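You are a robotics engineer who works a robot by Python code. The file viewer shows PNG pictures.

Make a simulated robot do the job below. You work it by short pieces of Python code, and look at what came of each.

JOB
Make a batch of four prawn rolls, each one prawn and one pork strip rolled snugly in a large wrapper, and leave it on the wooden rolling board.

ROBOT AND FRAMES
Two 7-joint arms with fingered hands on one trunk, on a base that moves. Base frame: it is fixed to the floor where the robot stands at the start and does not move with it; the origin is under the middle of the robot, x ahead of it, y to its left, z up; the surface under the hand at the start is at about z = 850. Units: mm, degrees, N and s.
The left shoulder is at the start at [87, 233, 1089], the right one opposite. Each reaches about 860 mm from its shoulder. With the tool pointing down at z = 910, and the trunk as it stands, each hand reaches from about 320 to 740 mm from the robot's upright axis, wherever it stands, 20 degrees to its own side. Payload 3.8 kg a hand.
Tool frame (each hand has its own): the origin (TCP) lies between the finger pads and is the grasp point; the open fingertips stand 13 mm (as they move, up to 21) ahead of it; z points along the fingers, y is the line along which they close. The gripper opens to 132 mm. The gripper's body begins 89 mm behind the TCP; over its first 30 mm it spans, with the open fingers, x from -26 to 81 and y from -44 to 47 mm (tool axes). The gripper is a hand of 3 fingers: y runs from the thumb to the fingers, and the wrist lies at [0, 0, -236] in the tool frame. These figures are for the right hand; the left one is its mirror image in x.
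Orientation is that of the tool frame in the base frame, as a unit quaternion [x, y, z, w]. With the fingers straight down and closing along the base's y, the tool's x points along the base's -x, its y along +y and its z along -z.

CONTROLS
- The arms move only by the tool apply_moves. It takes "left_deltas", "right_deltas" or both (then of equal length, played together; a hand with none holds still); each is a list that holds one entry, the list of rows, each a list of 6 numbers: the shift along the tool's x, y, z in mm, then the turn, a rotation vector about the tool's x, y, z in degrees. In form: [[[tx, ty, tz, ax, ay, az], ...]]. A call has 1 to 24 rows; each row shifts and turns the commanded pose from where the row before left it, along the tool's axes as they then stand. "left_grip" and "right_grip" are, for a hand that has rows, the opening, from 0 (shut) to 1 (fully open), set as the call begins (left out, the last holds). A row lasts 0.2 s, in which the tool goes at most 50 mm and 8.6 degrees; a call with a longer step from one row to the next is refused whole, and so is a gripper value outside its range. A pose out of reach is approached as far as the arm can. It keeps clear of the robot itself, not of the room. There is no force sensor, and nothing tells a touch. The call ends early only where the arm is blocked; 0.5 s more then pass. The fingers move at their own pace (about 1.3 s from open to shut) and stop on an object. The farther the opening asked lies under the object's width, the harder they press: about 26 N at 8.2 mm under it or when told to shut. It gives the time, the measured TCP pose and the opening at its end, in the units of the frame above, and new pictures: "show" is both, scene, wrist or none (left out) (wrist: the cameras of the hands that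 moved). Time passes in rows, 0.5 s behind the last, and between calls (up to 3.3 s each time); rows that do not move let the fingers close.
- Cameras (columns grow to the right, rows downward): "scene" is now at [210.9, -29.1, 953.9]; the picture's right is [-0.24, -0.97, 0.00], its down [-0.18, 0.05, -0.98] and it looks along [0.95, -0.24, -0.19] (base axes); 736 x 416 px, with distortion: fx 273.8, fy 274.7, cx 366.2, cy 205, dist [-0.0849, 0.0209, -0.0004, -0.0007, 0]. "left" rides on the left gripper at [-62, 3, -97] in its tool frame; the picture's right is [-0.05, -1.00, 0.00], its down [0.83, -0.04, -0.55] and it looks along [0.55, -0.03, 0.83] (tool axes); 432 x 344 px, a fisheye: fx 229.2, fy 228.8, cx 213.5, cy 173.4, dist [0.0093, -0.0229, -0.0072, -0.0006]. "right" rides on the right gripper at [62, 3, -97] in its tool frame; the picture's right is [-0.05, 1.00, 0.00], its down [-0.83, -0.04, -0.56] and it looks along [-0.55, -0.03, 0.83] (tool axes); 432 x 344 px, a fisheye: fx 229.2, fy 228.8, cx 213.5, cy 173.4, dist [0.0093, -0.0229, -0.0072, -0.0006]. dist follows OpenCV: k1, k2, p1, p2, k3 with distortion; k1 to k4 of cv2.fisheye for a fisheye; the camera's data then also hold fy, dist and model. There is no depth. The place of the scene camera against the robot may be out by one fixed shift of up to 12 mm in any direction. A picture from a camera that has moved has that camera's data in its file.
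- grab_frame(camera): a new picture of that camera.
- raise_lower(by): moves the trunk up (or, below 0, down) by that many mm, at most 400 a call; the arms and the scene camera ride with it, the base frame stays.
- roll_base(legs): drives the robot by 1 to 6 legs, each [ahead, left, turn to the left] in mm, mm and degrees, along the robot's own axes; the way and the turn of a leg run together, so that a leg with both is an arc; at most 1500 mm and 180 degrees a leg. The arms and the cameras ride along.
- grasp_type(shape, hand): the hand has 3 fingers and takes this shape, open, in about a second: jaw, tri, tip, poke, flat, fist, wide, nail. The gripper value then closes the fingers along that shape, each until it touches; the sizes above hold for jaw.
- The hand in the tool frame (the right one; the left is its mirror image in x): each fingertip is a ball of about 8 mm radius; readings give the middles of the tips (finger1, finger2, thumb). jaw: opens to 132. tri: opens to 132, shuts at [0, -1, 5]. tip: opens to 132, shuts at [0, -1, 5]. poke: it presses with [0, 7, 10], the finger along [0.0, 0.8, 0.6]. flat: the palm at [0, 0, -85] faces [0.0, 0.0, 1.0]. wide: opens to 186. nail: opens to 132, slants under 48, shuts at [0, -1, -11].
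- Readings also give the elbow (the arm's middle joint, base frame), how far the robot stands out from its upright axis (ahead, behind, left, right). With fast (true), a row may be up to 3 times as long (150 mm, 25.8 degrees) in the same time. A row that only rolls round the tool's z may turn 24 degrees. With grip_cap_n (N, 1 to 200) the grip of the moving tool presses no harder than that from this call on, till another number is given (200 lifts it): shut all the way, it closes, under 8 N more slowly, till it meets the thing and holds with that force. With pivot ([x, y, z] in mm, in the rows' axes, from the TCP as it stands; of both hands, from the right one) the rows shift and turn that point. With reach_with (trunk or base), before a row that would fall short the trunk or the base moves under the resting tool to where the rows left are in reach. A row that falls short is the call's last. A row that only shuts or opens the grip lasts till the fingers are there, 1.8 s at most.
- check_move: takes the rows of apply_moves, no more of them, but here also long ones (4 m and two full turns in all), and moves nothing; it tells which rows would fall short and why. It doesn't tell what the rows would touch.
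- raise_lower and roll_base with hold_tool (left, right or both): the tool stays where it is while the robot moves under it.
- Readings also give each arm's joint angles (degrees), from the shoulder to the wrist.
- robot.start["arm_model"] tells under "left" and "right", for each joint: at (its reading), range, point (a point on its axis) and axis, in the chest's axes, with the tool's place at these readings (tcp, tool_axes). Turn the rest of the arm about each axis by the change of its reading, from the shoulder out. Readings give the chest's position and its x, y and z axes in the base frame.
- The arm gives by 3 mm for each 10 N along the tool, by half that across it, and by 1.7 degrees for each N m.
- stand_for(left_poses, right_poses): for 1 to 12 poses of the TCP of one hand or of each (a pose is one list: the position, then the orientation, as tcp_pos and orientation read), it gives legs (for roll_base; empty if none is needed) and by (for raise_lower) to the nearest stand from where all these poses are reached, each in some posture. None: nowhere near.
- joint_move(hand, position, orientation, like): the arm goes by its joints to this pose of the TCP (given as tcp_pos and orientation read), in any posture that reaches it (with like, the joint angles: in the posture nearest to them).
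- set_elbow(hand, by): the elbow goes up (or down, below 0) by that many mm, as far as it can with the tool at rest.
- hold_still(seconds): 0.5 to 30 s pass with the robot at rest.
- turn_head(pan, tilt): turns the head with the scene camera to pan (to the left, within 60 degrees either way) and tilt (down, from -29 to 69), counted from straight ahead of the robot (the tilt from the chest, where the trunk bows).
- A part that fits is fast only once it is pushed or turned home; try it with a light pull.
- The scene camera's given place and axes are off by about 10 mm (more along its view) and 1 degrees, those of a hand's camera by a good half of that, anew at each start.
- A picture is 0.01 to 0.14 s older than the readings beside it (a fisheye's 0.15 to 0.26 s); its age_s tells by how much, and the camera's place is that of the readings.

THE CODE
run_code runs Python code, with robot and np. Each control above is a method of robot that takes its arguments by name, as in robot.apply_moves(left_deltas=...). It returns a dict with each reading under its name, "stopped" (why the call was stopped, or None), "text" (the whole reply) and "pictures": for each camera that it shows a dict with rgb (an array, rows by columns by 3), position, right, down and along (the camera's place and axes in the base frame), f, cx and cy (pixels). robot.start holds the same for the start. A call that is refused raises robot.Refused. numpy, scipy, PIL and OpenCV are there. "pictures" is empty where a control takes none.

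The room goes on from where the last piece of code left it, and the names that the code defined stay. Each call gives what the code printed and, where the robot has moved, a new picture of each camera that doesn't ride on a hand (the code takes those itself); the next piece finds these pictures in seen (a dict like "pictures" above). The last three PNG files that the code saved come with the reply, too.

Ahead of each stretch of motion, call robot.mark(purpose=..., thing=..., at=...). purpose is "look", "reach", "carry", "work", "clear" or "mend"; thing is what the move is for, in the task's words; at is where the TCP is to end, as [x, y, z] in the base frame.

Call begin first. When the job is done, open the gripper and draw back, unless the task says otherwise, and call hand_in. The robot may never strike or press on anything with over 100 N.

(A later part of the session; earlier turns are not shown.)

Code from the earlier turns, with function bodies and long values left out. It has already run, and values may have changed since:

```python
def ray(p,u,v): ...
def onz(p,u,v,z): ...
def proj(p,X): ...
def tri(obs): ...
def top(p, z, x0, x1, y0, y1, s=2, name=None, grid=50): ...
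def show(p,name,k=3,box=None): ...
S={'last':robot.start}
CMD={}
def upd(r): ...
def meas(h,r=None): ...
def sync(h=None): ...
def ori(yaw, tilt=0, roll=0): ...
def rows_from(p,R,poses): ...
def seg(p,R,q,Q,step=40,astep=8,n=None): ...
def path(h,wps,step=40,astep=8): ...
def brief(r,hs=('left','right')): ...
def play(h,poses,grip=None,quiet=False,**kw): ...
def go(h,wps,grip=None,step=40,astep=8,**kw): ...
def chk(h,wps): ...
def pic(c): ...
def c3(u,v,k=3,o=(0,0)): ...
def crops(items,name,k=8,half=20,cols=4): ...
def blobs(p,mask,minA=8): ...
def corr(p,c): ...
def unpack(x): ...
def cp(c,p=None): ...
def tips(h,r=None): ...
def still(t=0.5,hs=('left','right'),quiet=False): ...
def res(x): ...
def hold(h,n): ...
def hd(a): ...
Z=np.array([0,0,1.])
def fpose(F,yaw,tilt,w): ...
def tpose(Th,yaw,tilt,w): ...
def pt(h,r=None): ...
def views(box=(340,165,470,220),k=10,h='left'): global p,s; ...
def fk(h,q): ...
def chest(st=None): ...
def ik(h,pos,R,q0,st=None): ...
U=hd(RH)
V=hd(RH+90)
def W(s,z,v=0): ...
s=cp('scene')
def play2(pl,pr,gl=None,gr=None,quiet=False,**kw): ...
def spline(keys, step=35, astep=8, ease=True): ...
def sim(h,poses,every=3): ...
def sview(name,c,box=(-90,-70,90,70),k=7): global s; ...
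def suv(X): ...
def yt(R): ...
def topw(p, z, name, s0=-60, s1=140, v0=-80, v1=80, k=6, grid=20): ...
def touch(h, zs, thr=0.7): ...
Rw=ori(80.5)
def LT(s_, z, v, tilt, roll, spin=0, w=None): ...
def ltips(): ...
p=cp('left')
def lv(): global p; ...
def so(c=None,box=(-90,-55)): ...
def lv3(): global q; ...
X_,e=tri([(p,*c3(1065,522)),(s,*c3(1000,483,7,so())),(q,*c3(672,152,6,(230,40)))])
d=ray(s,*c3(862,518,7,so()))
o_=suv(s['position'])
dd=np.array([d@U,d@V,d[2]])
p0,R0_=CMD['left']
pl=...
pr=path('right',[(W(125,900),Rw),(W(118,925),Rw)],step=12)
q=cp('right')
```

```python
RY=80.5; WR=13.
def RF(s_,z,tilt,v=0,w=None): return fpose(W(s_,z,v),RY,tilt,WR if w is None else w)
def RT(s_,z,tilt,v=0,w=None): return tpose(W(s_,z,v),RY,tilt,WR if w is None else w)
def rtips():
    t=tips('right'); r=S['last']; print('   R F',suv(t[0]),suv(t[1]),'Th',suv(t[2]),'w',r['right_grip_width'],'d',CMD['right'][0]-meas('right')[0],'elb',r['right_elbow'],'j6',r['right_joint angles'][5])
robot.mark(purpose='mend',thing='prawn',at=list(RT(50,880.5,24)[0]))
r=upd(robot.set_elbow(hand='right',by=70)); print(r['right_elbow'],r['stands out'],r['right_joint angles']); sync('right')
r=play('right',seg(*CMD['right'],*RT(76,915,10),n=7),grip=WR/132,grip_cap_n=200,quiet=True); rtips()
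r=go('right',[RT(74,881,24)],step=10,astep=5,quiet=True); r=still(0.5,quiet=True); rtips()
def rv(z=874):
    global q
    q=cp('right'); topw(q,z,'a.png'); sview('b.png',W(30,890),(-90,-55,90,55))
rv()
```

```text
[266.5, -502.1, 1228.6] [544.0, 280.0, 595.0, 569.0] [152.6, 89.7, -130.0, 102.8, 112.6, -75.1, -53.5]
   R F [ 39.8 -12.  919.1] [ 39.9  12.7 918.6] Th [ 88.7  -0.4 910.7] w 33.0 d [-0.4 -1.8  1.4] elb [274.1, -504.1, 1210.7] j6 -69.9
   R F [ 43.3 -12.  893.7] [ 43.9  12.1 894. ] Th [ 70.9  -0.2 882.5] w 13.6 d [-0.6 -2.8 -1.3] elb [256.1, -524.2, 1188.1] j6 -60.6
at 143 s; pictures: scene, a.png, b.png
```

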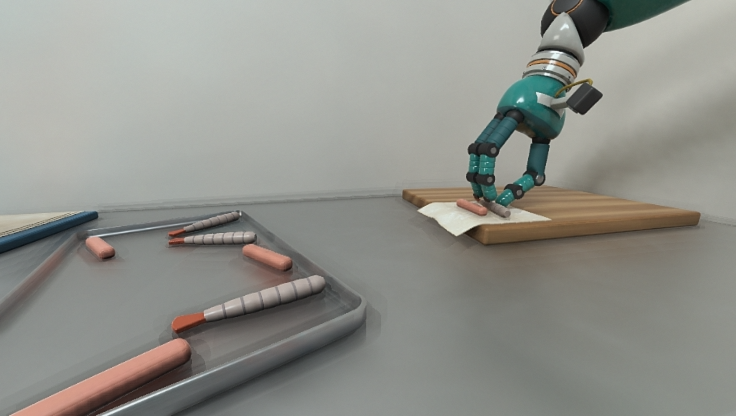

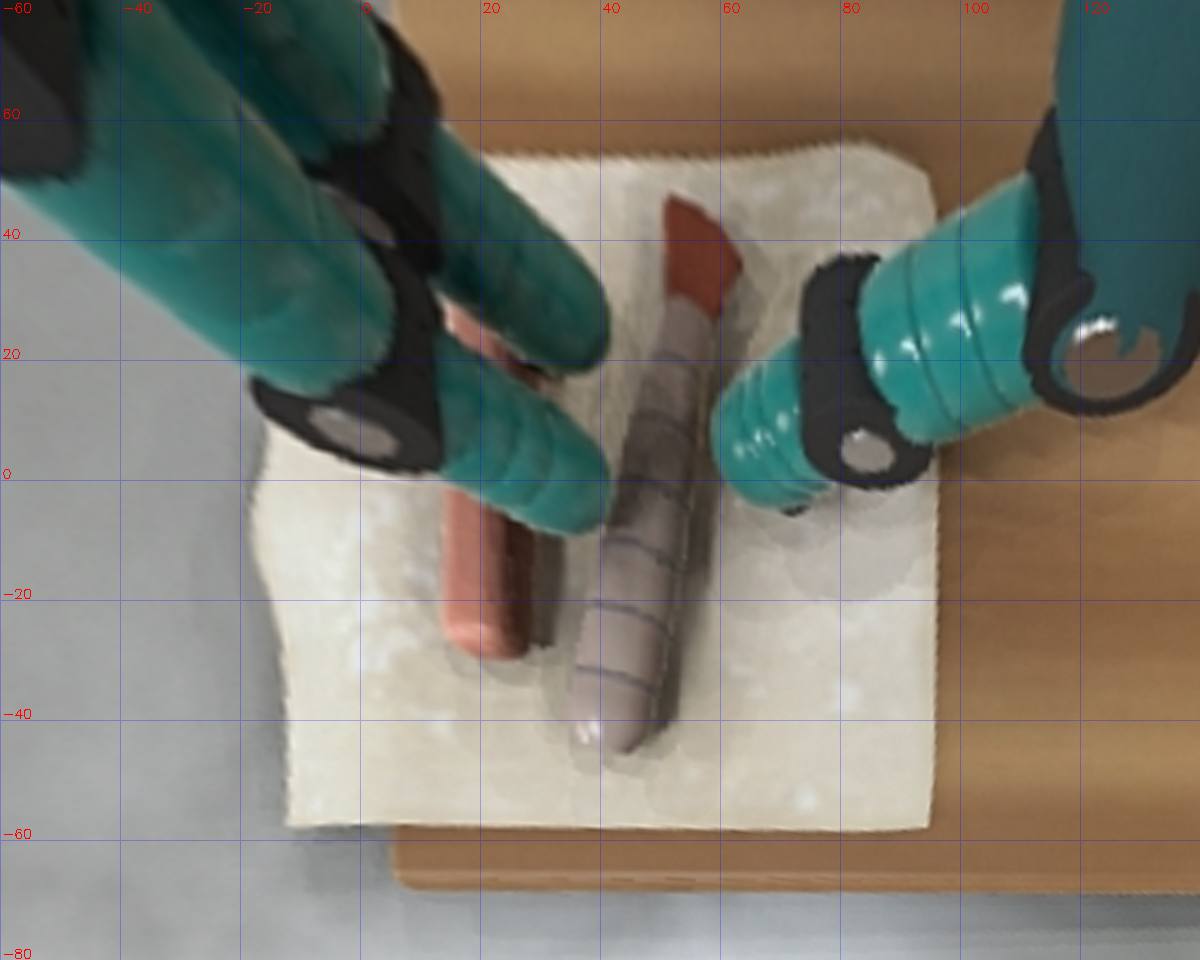

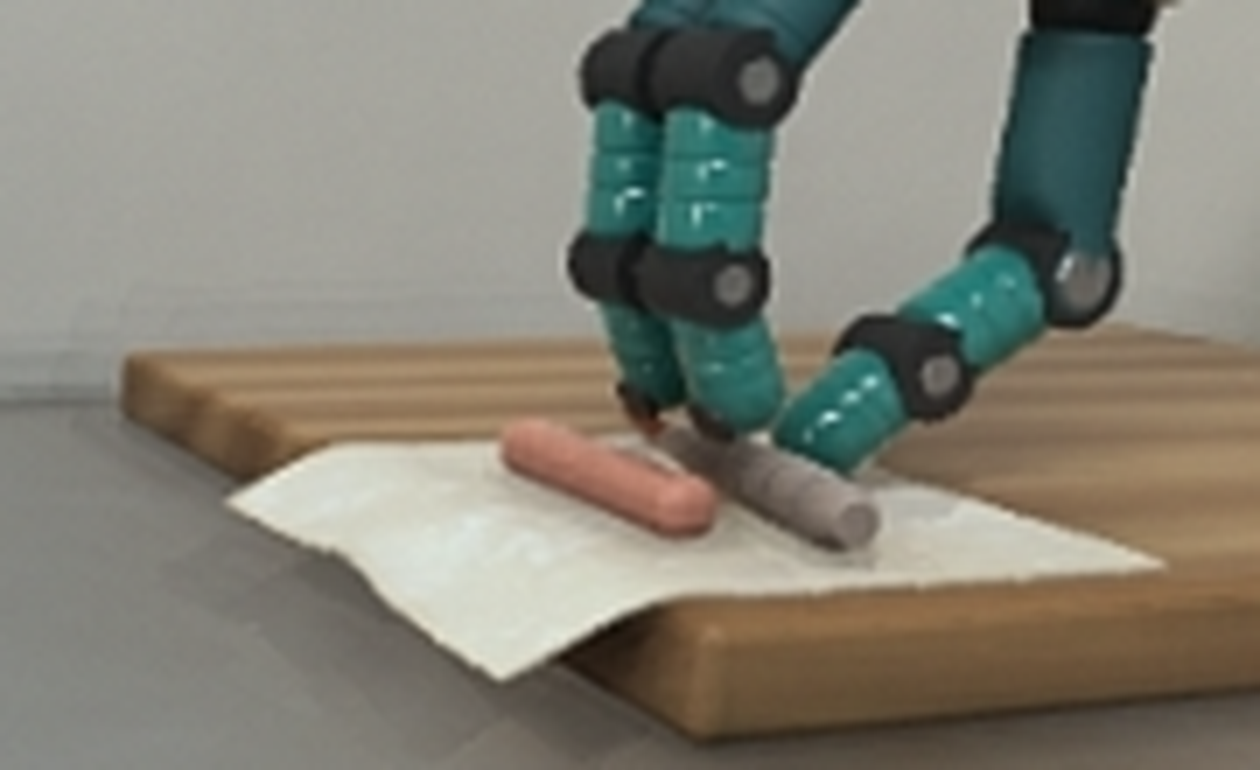

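```python
sync('right')
r=go('right',[RT(68,880.5,24,3),RT(50,880.5,24,3)],step=4,quiet=True); rtips()
rv()
```

```text
R F [ 23.2  -9.7 891.9] [ 23.7  14.4 892.3] Th [ 50.3   2.6 881. ] w 14.3 d [ 0.7  0.9 -0.1] elb [272.8, -517.5, 1188.7] j6 -58.9
at 145 s; pictures: scene, a.png, b.png
```

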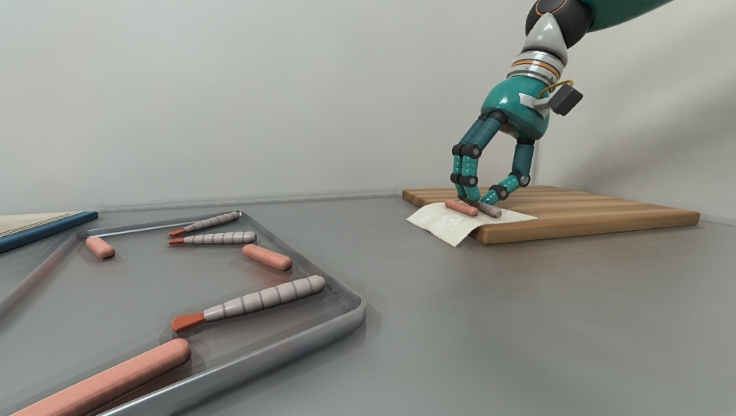

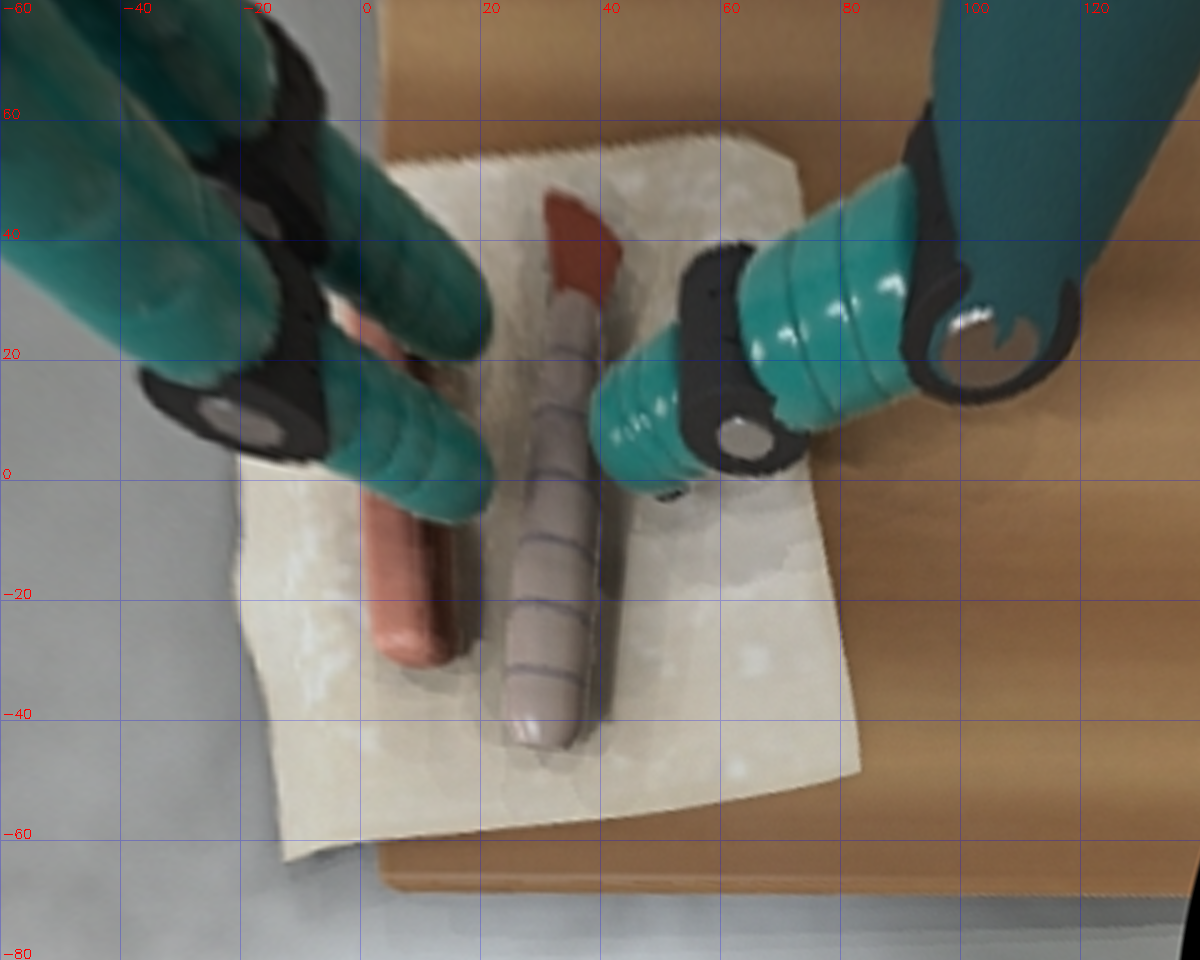

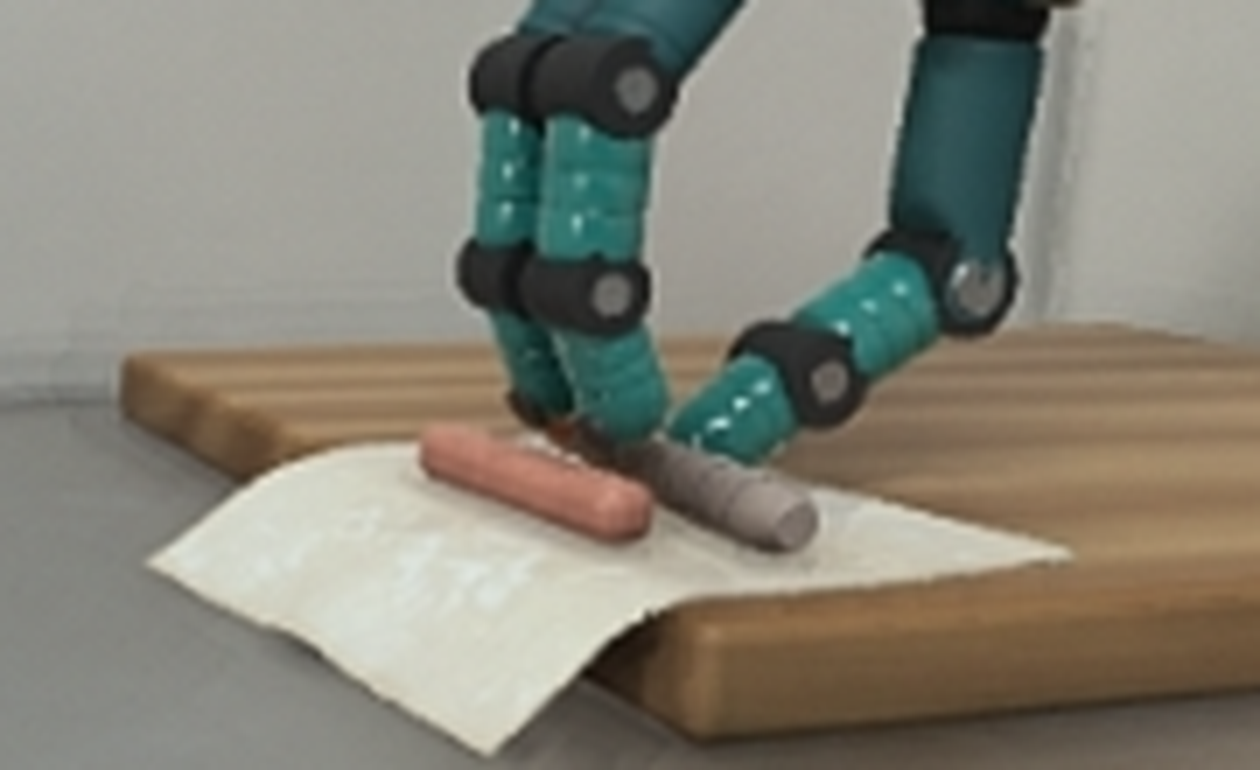

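```python
robot.mark(purpose='mend',thing='pork strip and prawn',at=list(W(22,884,1)))
sync('right'); Rm=ori(RY+3)
pr=path('right',[RT(56,888,20,3),(W(24,903,1),Rm)],step=8,astep=6)
r=play('right',pr,quiet=True)
r=play('right',hold('right',3),grip=46/132,quiet=True)
r=go('right',[(W(23,886,0),Rm)],step=6,quiet=True); r=still(0.5,quiet=True); rtips()
rv()
```

```text
R F [ -8.  -13.6 879.2] [ -9.4  10.8 879.9] Th [ 53.9   1.4 880.3] w 45.8 d [-0.3 -0.7  1.4] elb [327.6, -463.9, 1225.5] j6 -67.2
at 149 s; pictures: scene, a.png, b.png
```

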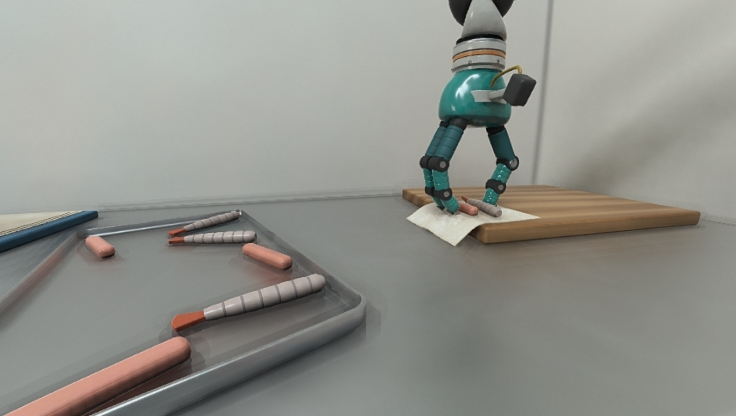

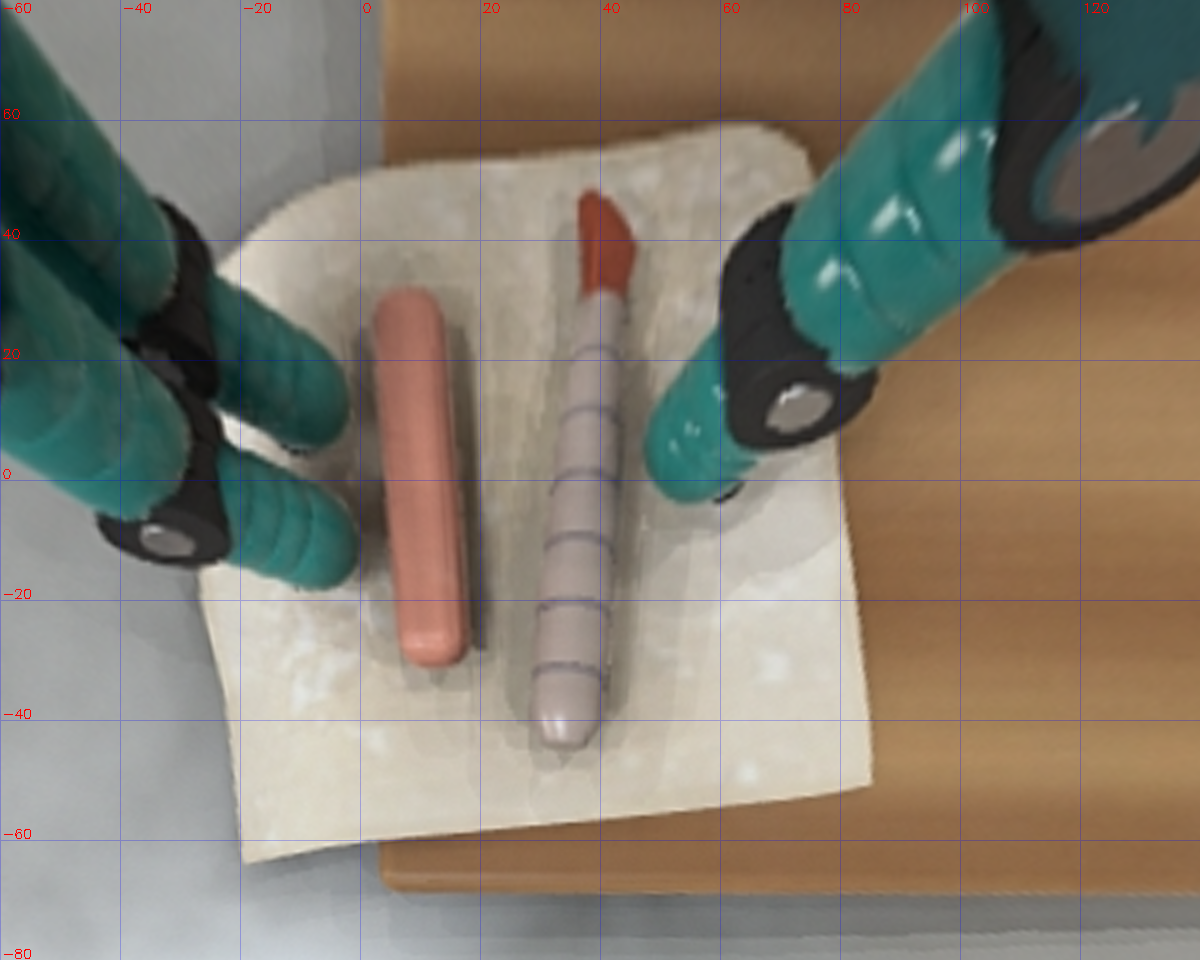

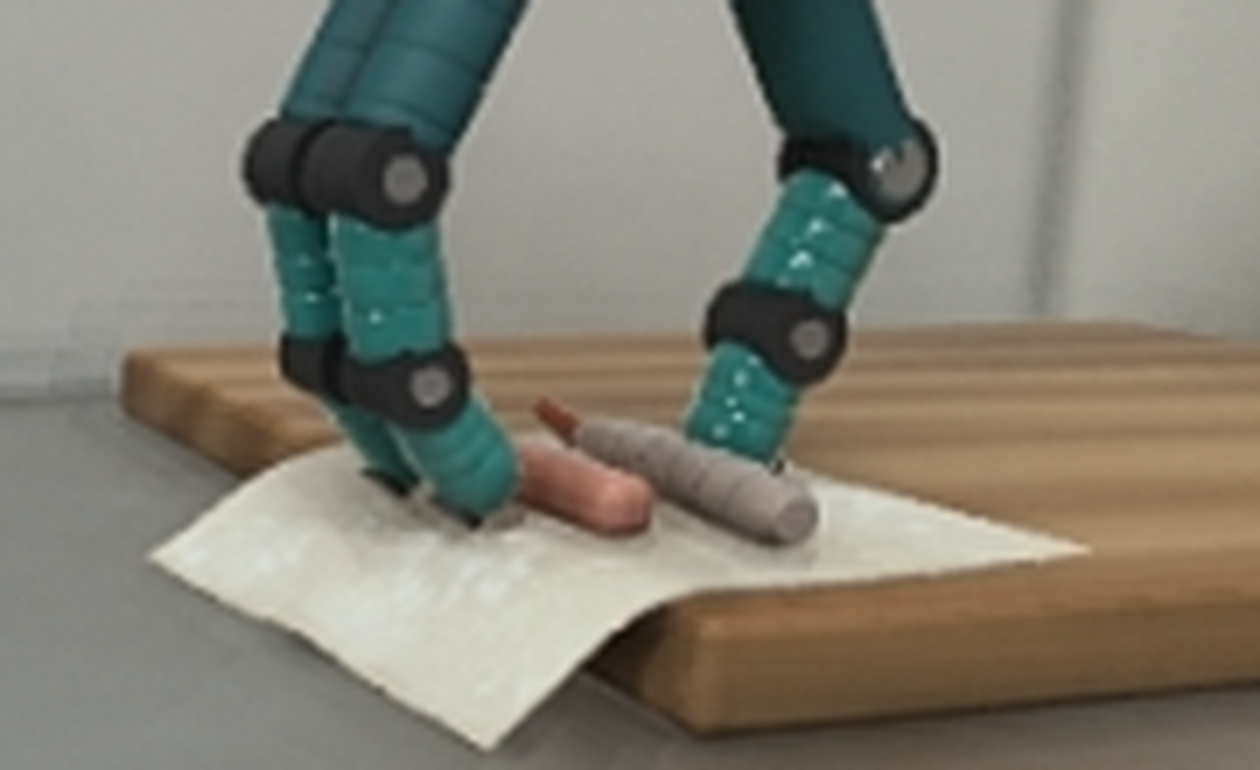

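```python
Rm=ori(RY+3,-1.5)
pr=path('right',[(W(26,887.3,0),Rm),(W(35,887.3,0),Rm)],step=3)
r=play('right',pr+[pr[-1]]*3,grip=0,grip_cap_n=2.5,quiet=True); rtips()
r=still(0.5,quiet=True); rtips()
rv()
```

```text
R F [ 18.6 -12.8 880.9] [ 15.5  11.6 880.8] Th [ 53.5   0.9 882.6] w 18.9 d [-0.   0.5  1.4] elb [322.6, -466.9, 1222.8] j6 -68.8
   R F [ 18.5 -12.9 881. ] [ 15.4  11.6 880.8] Th [ 53.4   0.9 882.7] w 18.3 d [-0.   0.4  1.3] elb [322.6, -466.9, 1222.8] j6 -68.8
at 153 s; pictures: scene, a.png, b.png
```

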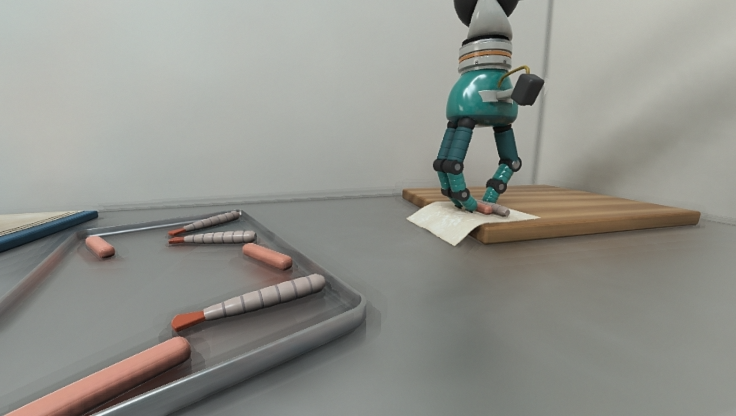

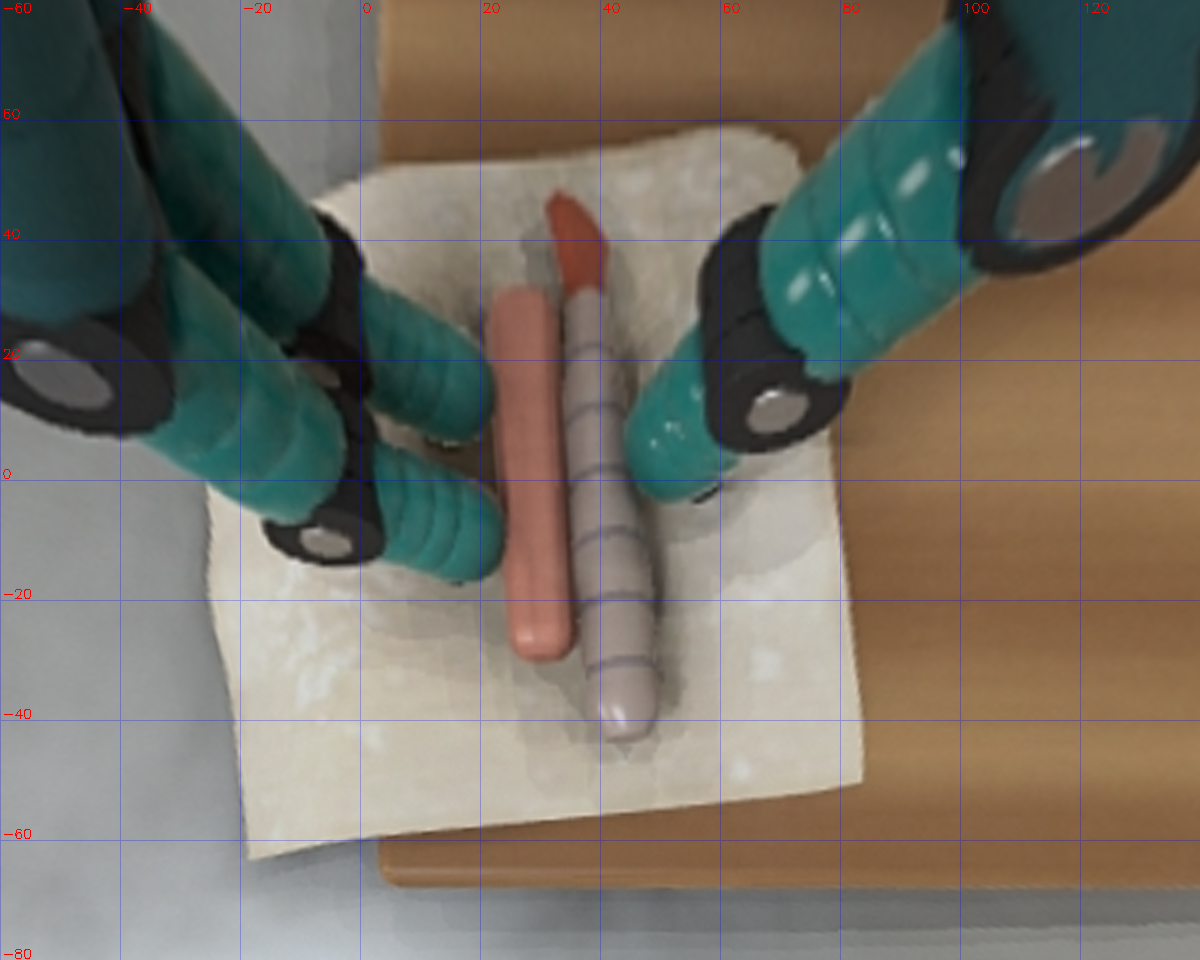

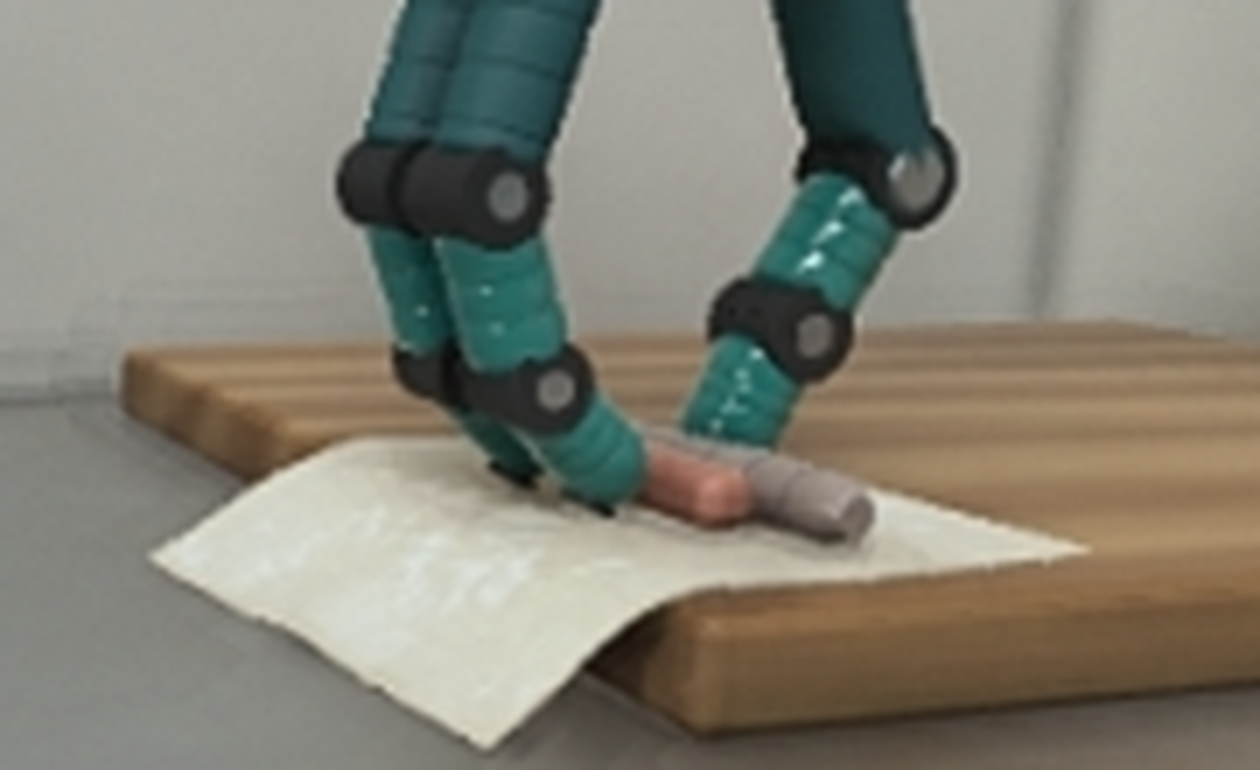

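```python
robot.mark(purpose='mend',thing='wrapper',at=list(W(67,884,0)))
Rm=ori(RY+3,2)
r=go('right',[(W(35,885,0),Rm)],quiet=True); rtips()
r=go('right',[(W(47,885,0),ori(RY+0.5,2))],step=3,quiet=True); rtips()
rv()
```

```text
R F [ 16.9 -13.6 881.3] [ 15.2  11.9 881.6] Th [ 52.5   1.4 880.3] w 19.1 d [-0.3  0.5 -0.6] elb [315.1, -475.4, 1222.1] j6 -67.2
   R F [ 25.6 -11.8 880.4] [ 25.2  11.8 881.4] Th [ 61.1   0.6 880.7] w 19.0 d [-1.  -1.7 -0.8] elb [308.7, -485.6, 1217.8] j6 -67.5
at 156 s; pictures: scene, a.png, b.png
```

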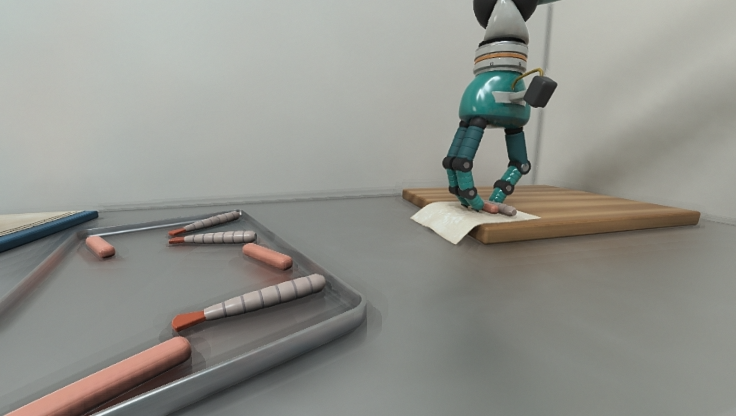

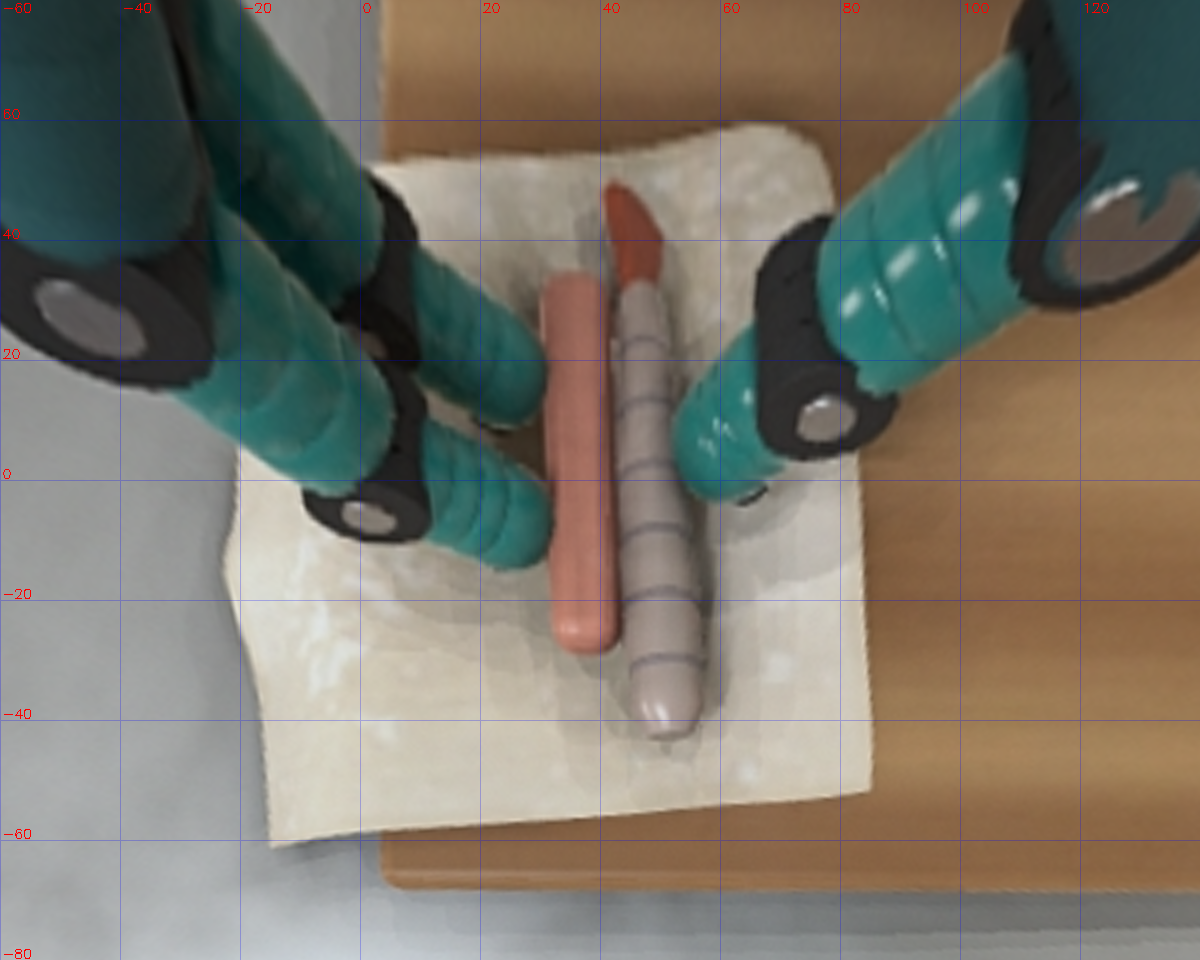

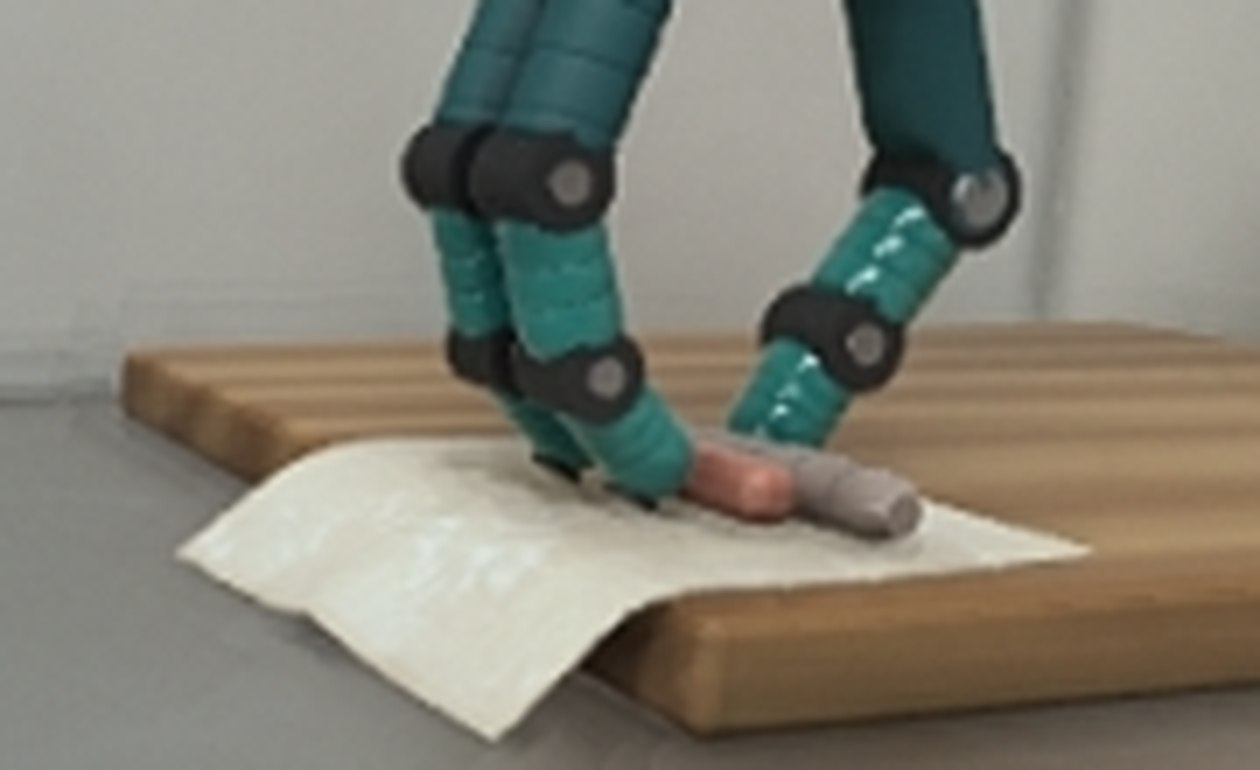

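```python
robot.mark(purpose='mend',thing='pork strip and prawn',at=list(W(20,885,-1)))
Rm=ori(RY+2,1)
r=go('right',[(W(46,891,0),None),(W(20,891,-2),Rm,8),(W(19.5,886.5,-2),Rm)],step=5,quiet=True); rtips()
r=play('right',hold('right',3),grip=28/132,grip_cap_n=200,quiet=True); rtips()
rv()
```

```text
R F [  0.6 -15.5 879.2] [ -2.2   9.8 880.3] Th [ 35.6  -2.  881.3] w 18.2 d [-0.2 -1.2  1.2] elb [325.1, -463.5, 1226.1] j6 -66.6
   R F [ -4.3 -16.1 879.1] [ -3.6   8.8 881.6] Th [ 39.4  -1.6 881.2] w 26.7 d [ 0.1 -0.9  1.4] elb [325.1, -463.5, 1226.1] j6 -66.6
at 159 s; pictures: scene, a.png, b.png
```

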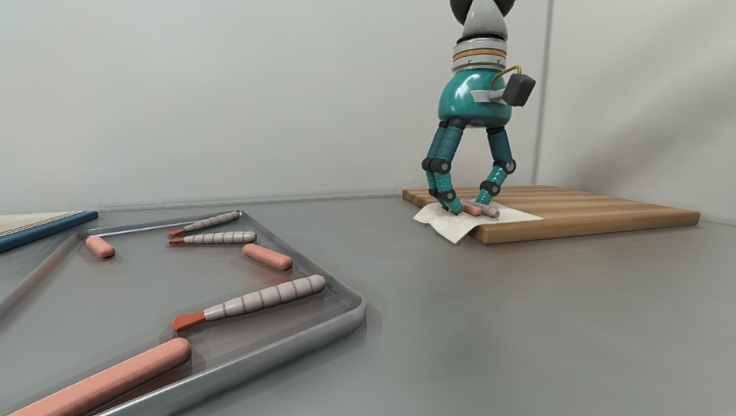

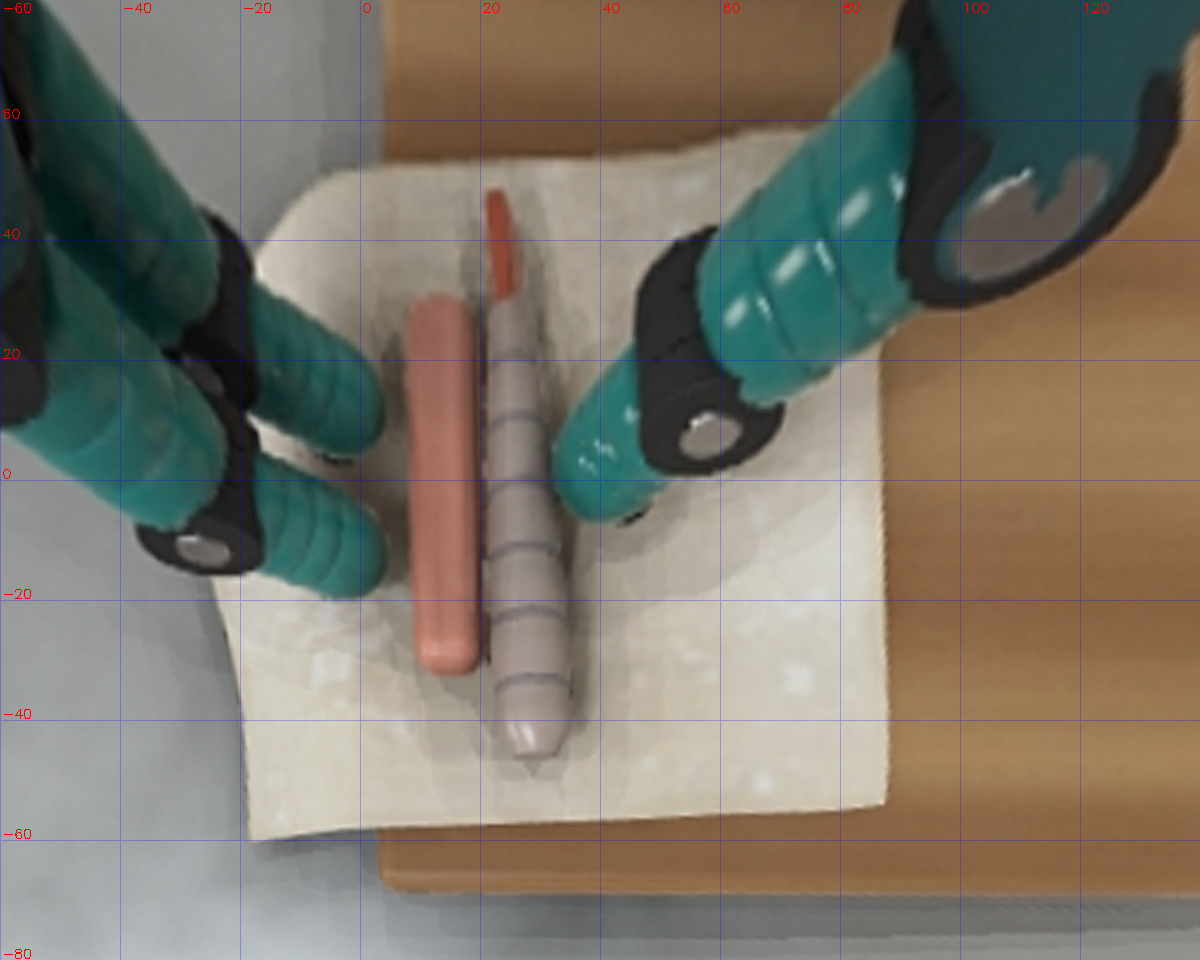

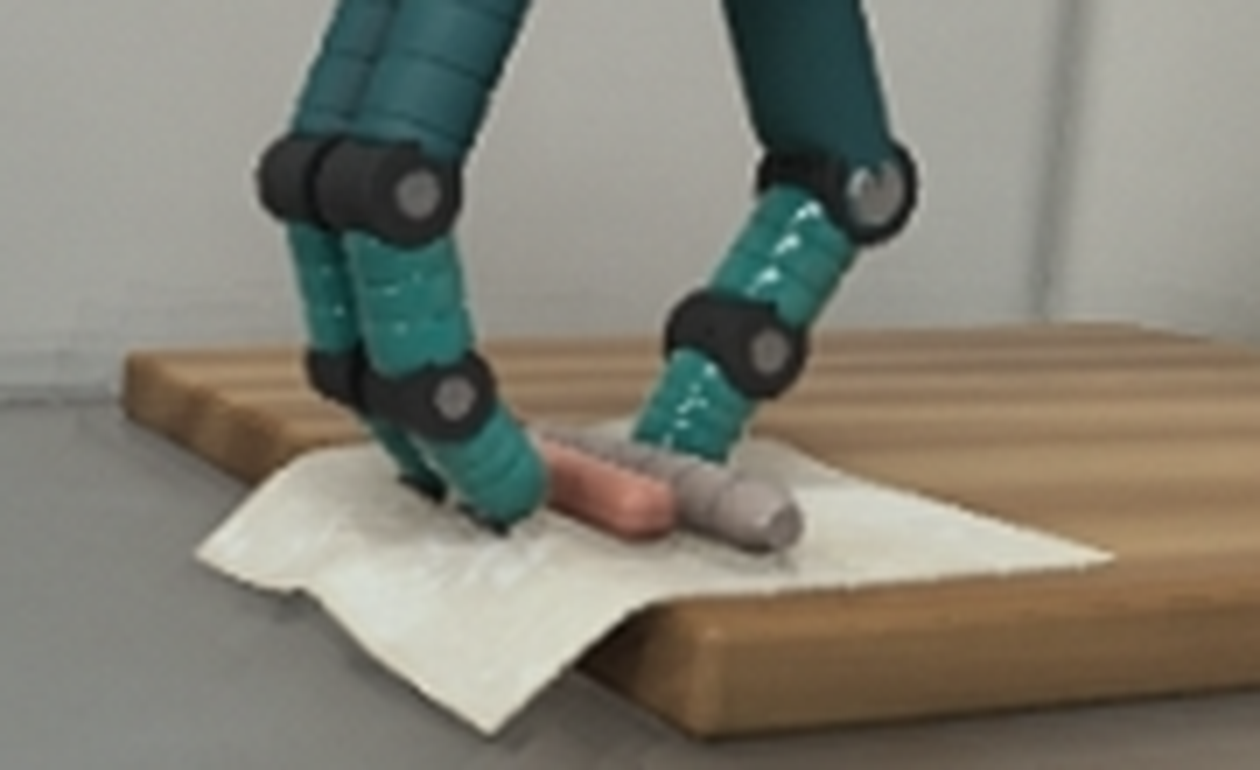

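```python
import inspect
rv(); rtips(); show(cp('right'),'c.png',2)
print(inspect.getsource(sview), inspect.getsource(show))
```

```text
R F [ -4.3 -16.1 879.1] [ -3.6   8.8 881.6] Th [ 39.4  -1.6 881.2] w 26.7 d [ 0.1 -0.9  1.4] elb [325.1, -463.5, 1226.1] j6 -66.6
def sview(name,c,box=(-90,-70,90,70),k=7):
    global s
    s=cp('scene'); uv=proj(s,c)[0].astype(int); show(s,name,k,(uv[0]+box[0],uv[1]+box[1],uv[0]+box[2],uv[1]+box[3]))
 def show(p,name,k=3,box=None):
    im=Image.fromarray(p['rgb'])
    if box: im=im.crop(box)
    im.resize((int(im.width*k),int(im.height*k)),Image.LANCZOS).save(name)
at 159 s; pictures: a.png, b.png, c.png
```

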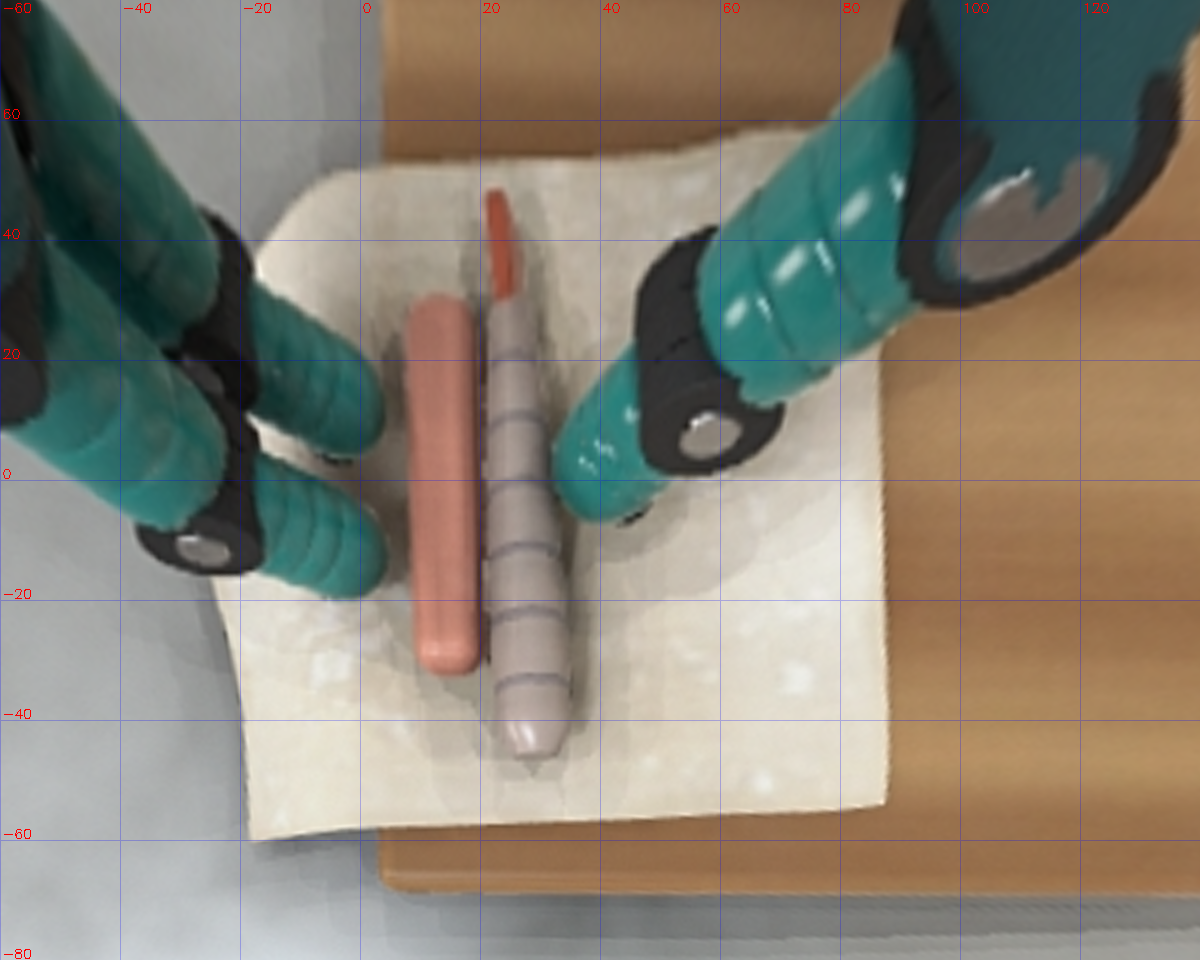

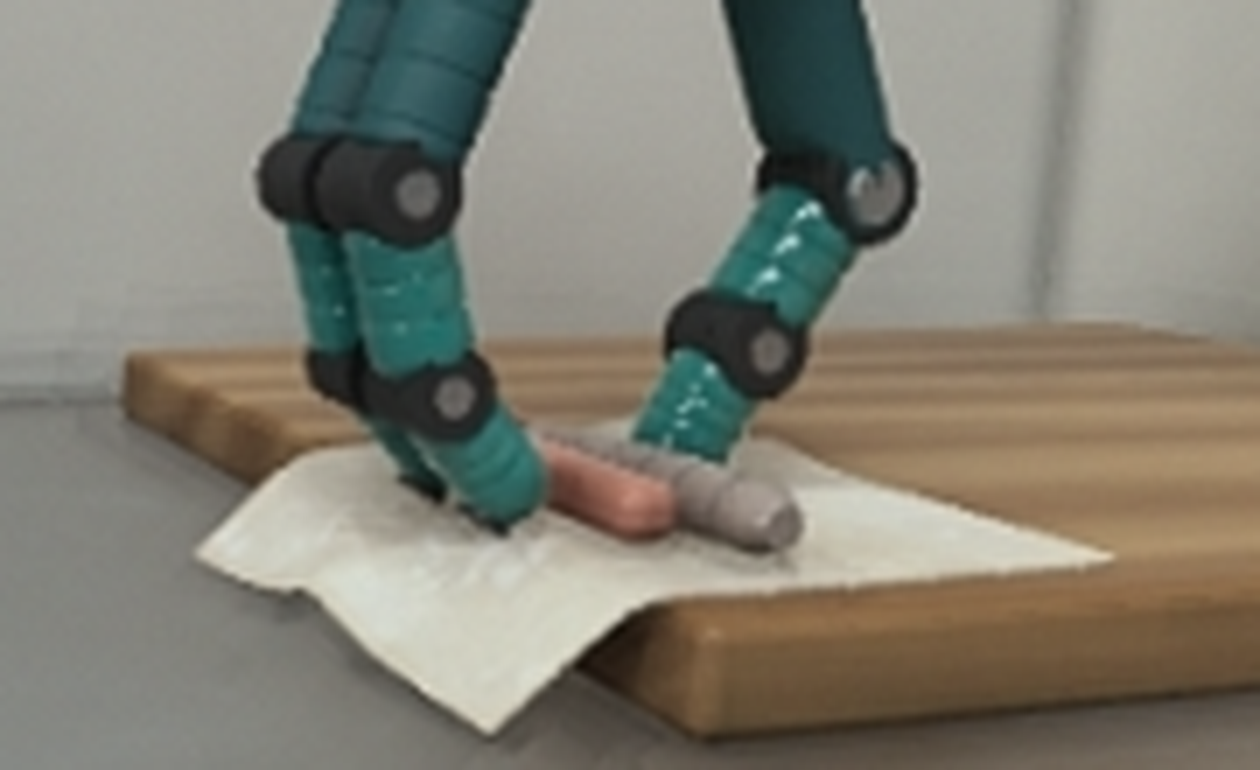

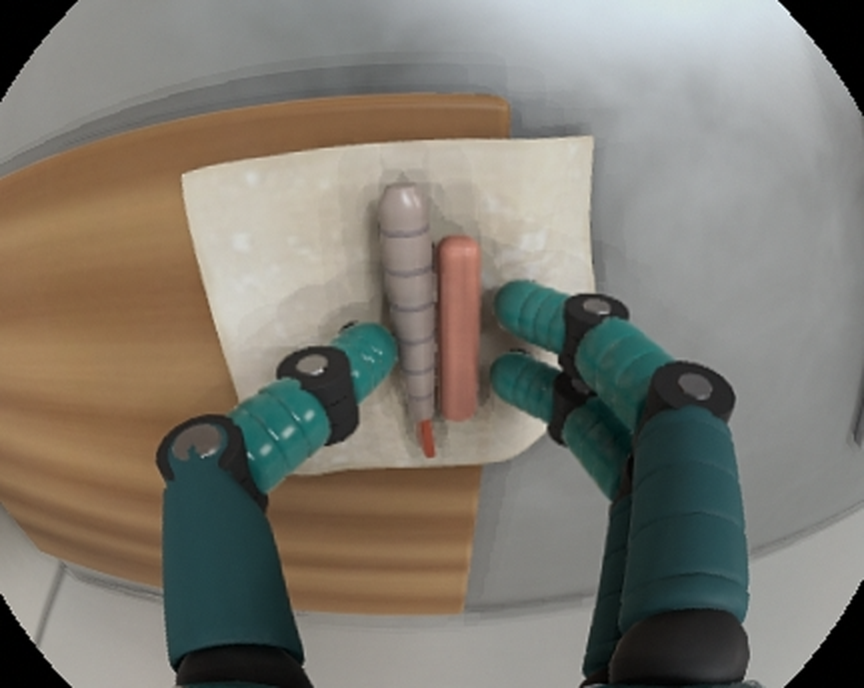

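```python
robot.mark(purpose='mend',thing='wrapper: slide it back onto the board',at=list(map(float,RT(94,880,2,0,95)[0])))
p,R=CMD['right']
go('right',[(p+Z*13,R)],step=13,quiet=True)
play('right',path('right',[RT(70,895,2,0,95)],step=6)+[RT(70,892,2,0,95)]*2+[RT(70,887,2,0,95),RT(70,883,2,0,95)],grip=95/132,quiet=True)
rtips(); rv()
```

```text
R F [-43.1 -13.  881.4] [-43.3  10.3 882.1] Th [ 68.4  -0.2 880.3] w 93.1 d [ 0.9 -0.9  3.2] elb [327.7, -466.1, 1220.5] j6 -66.5
at 161 s; pictures: scene, a.png, b.png
```

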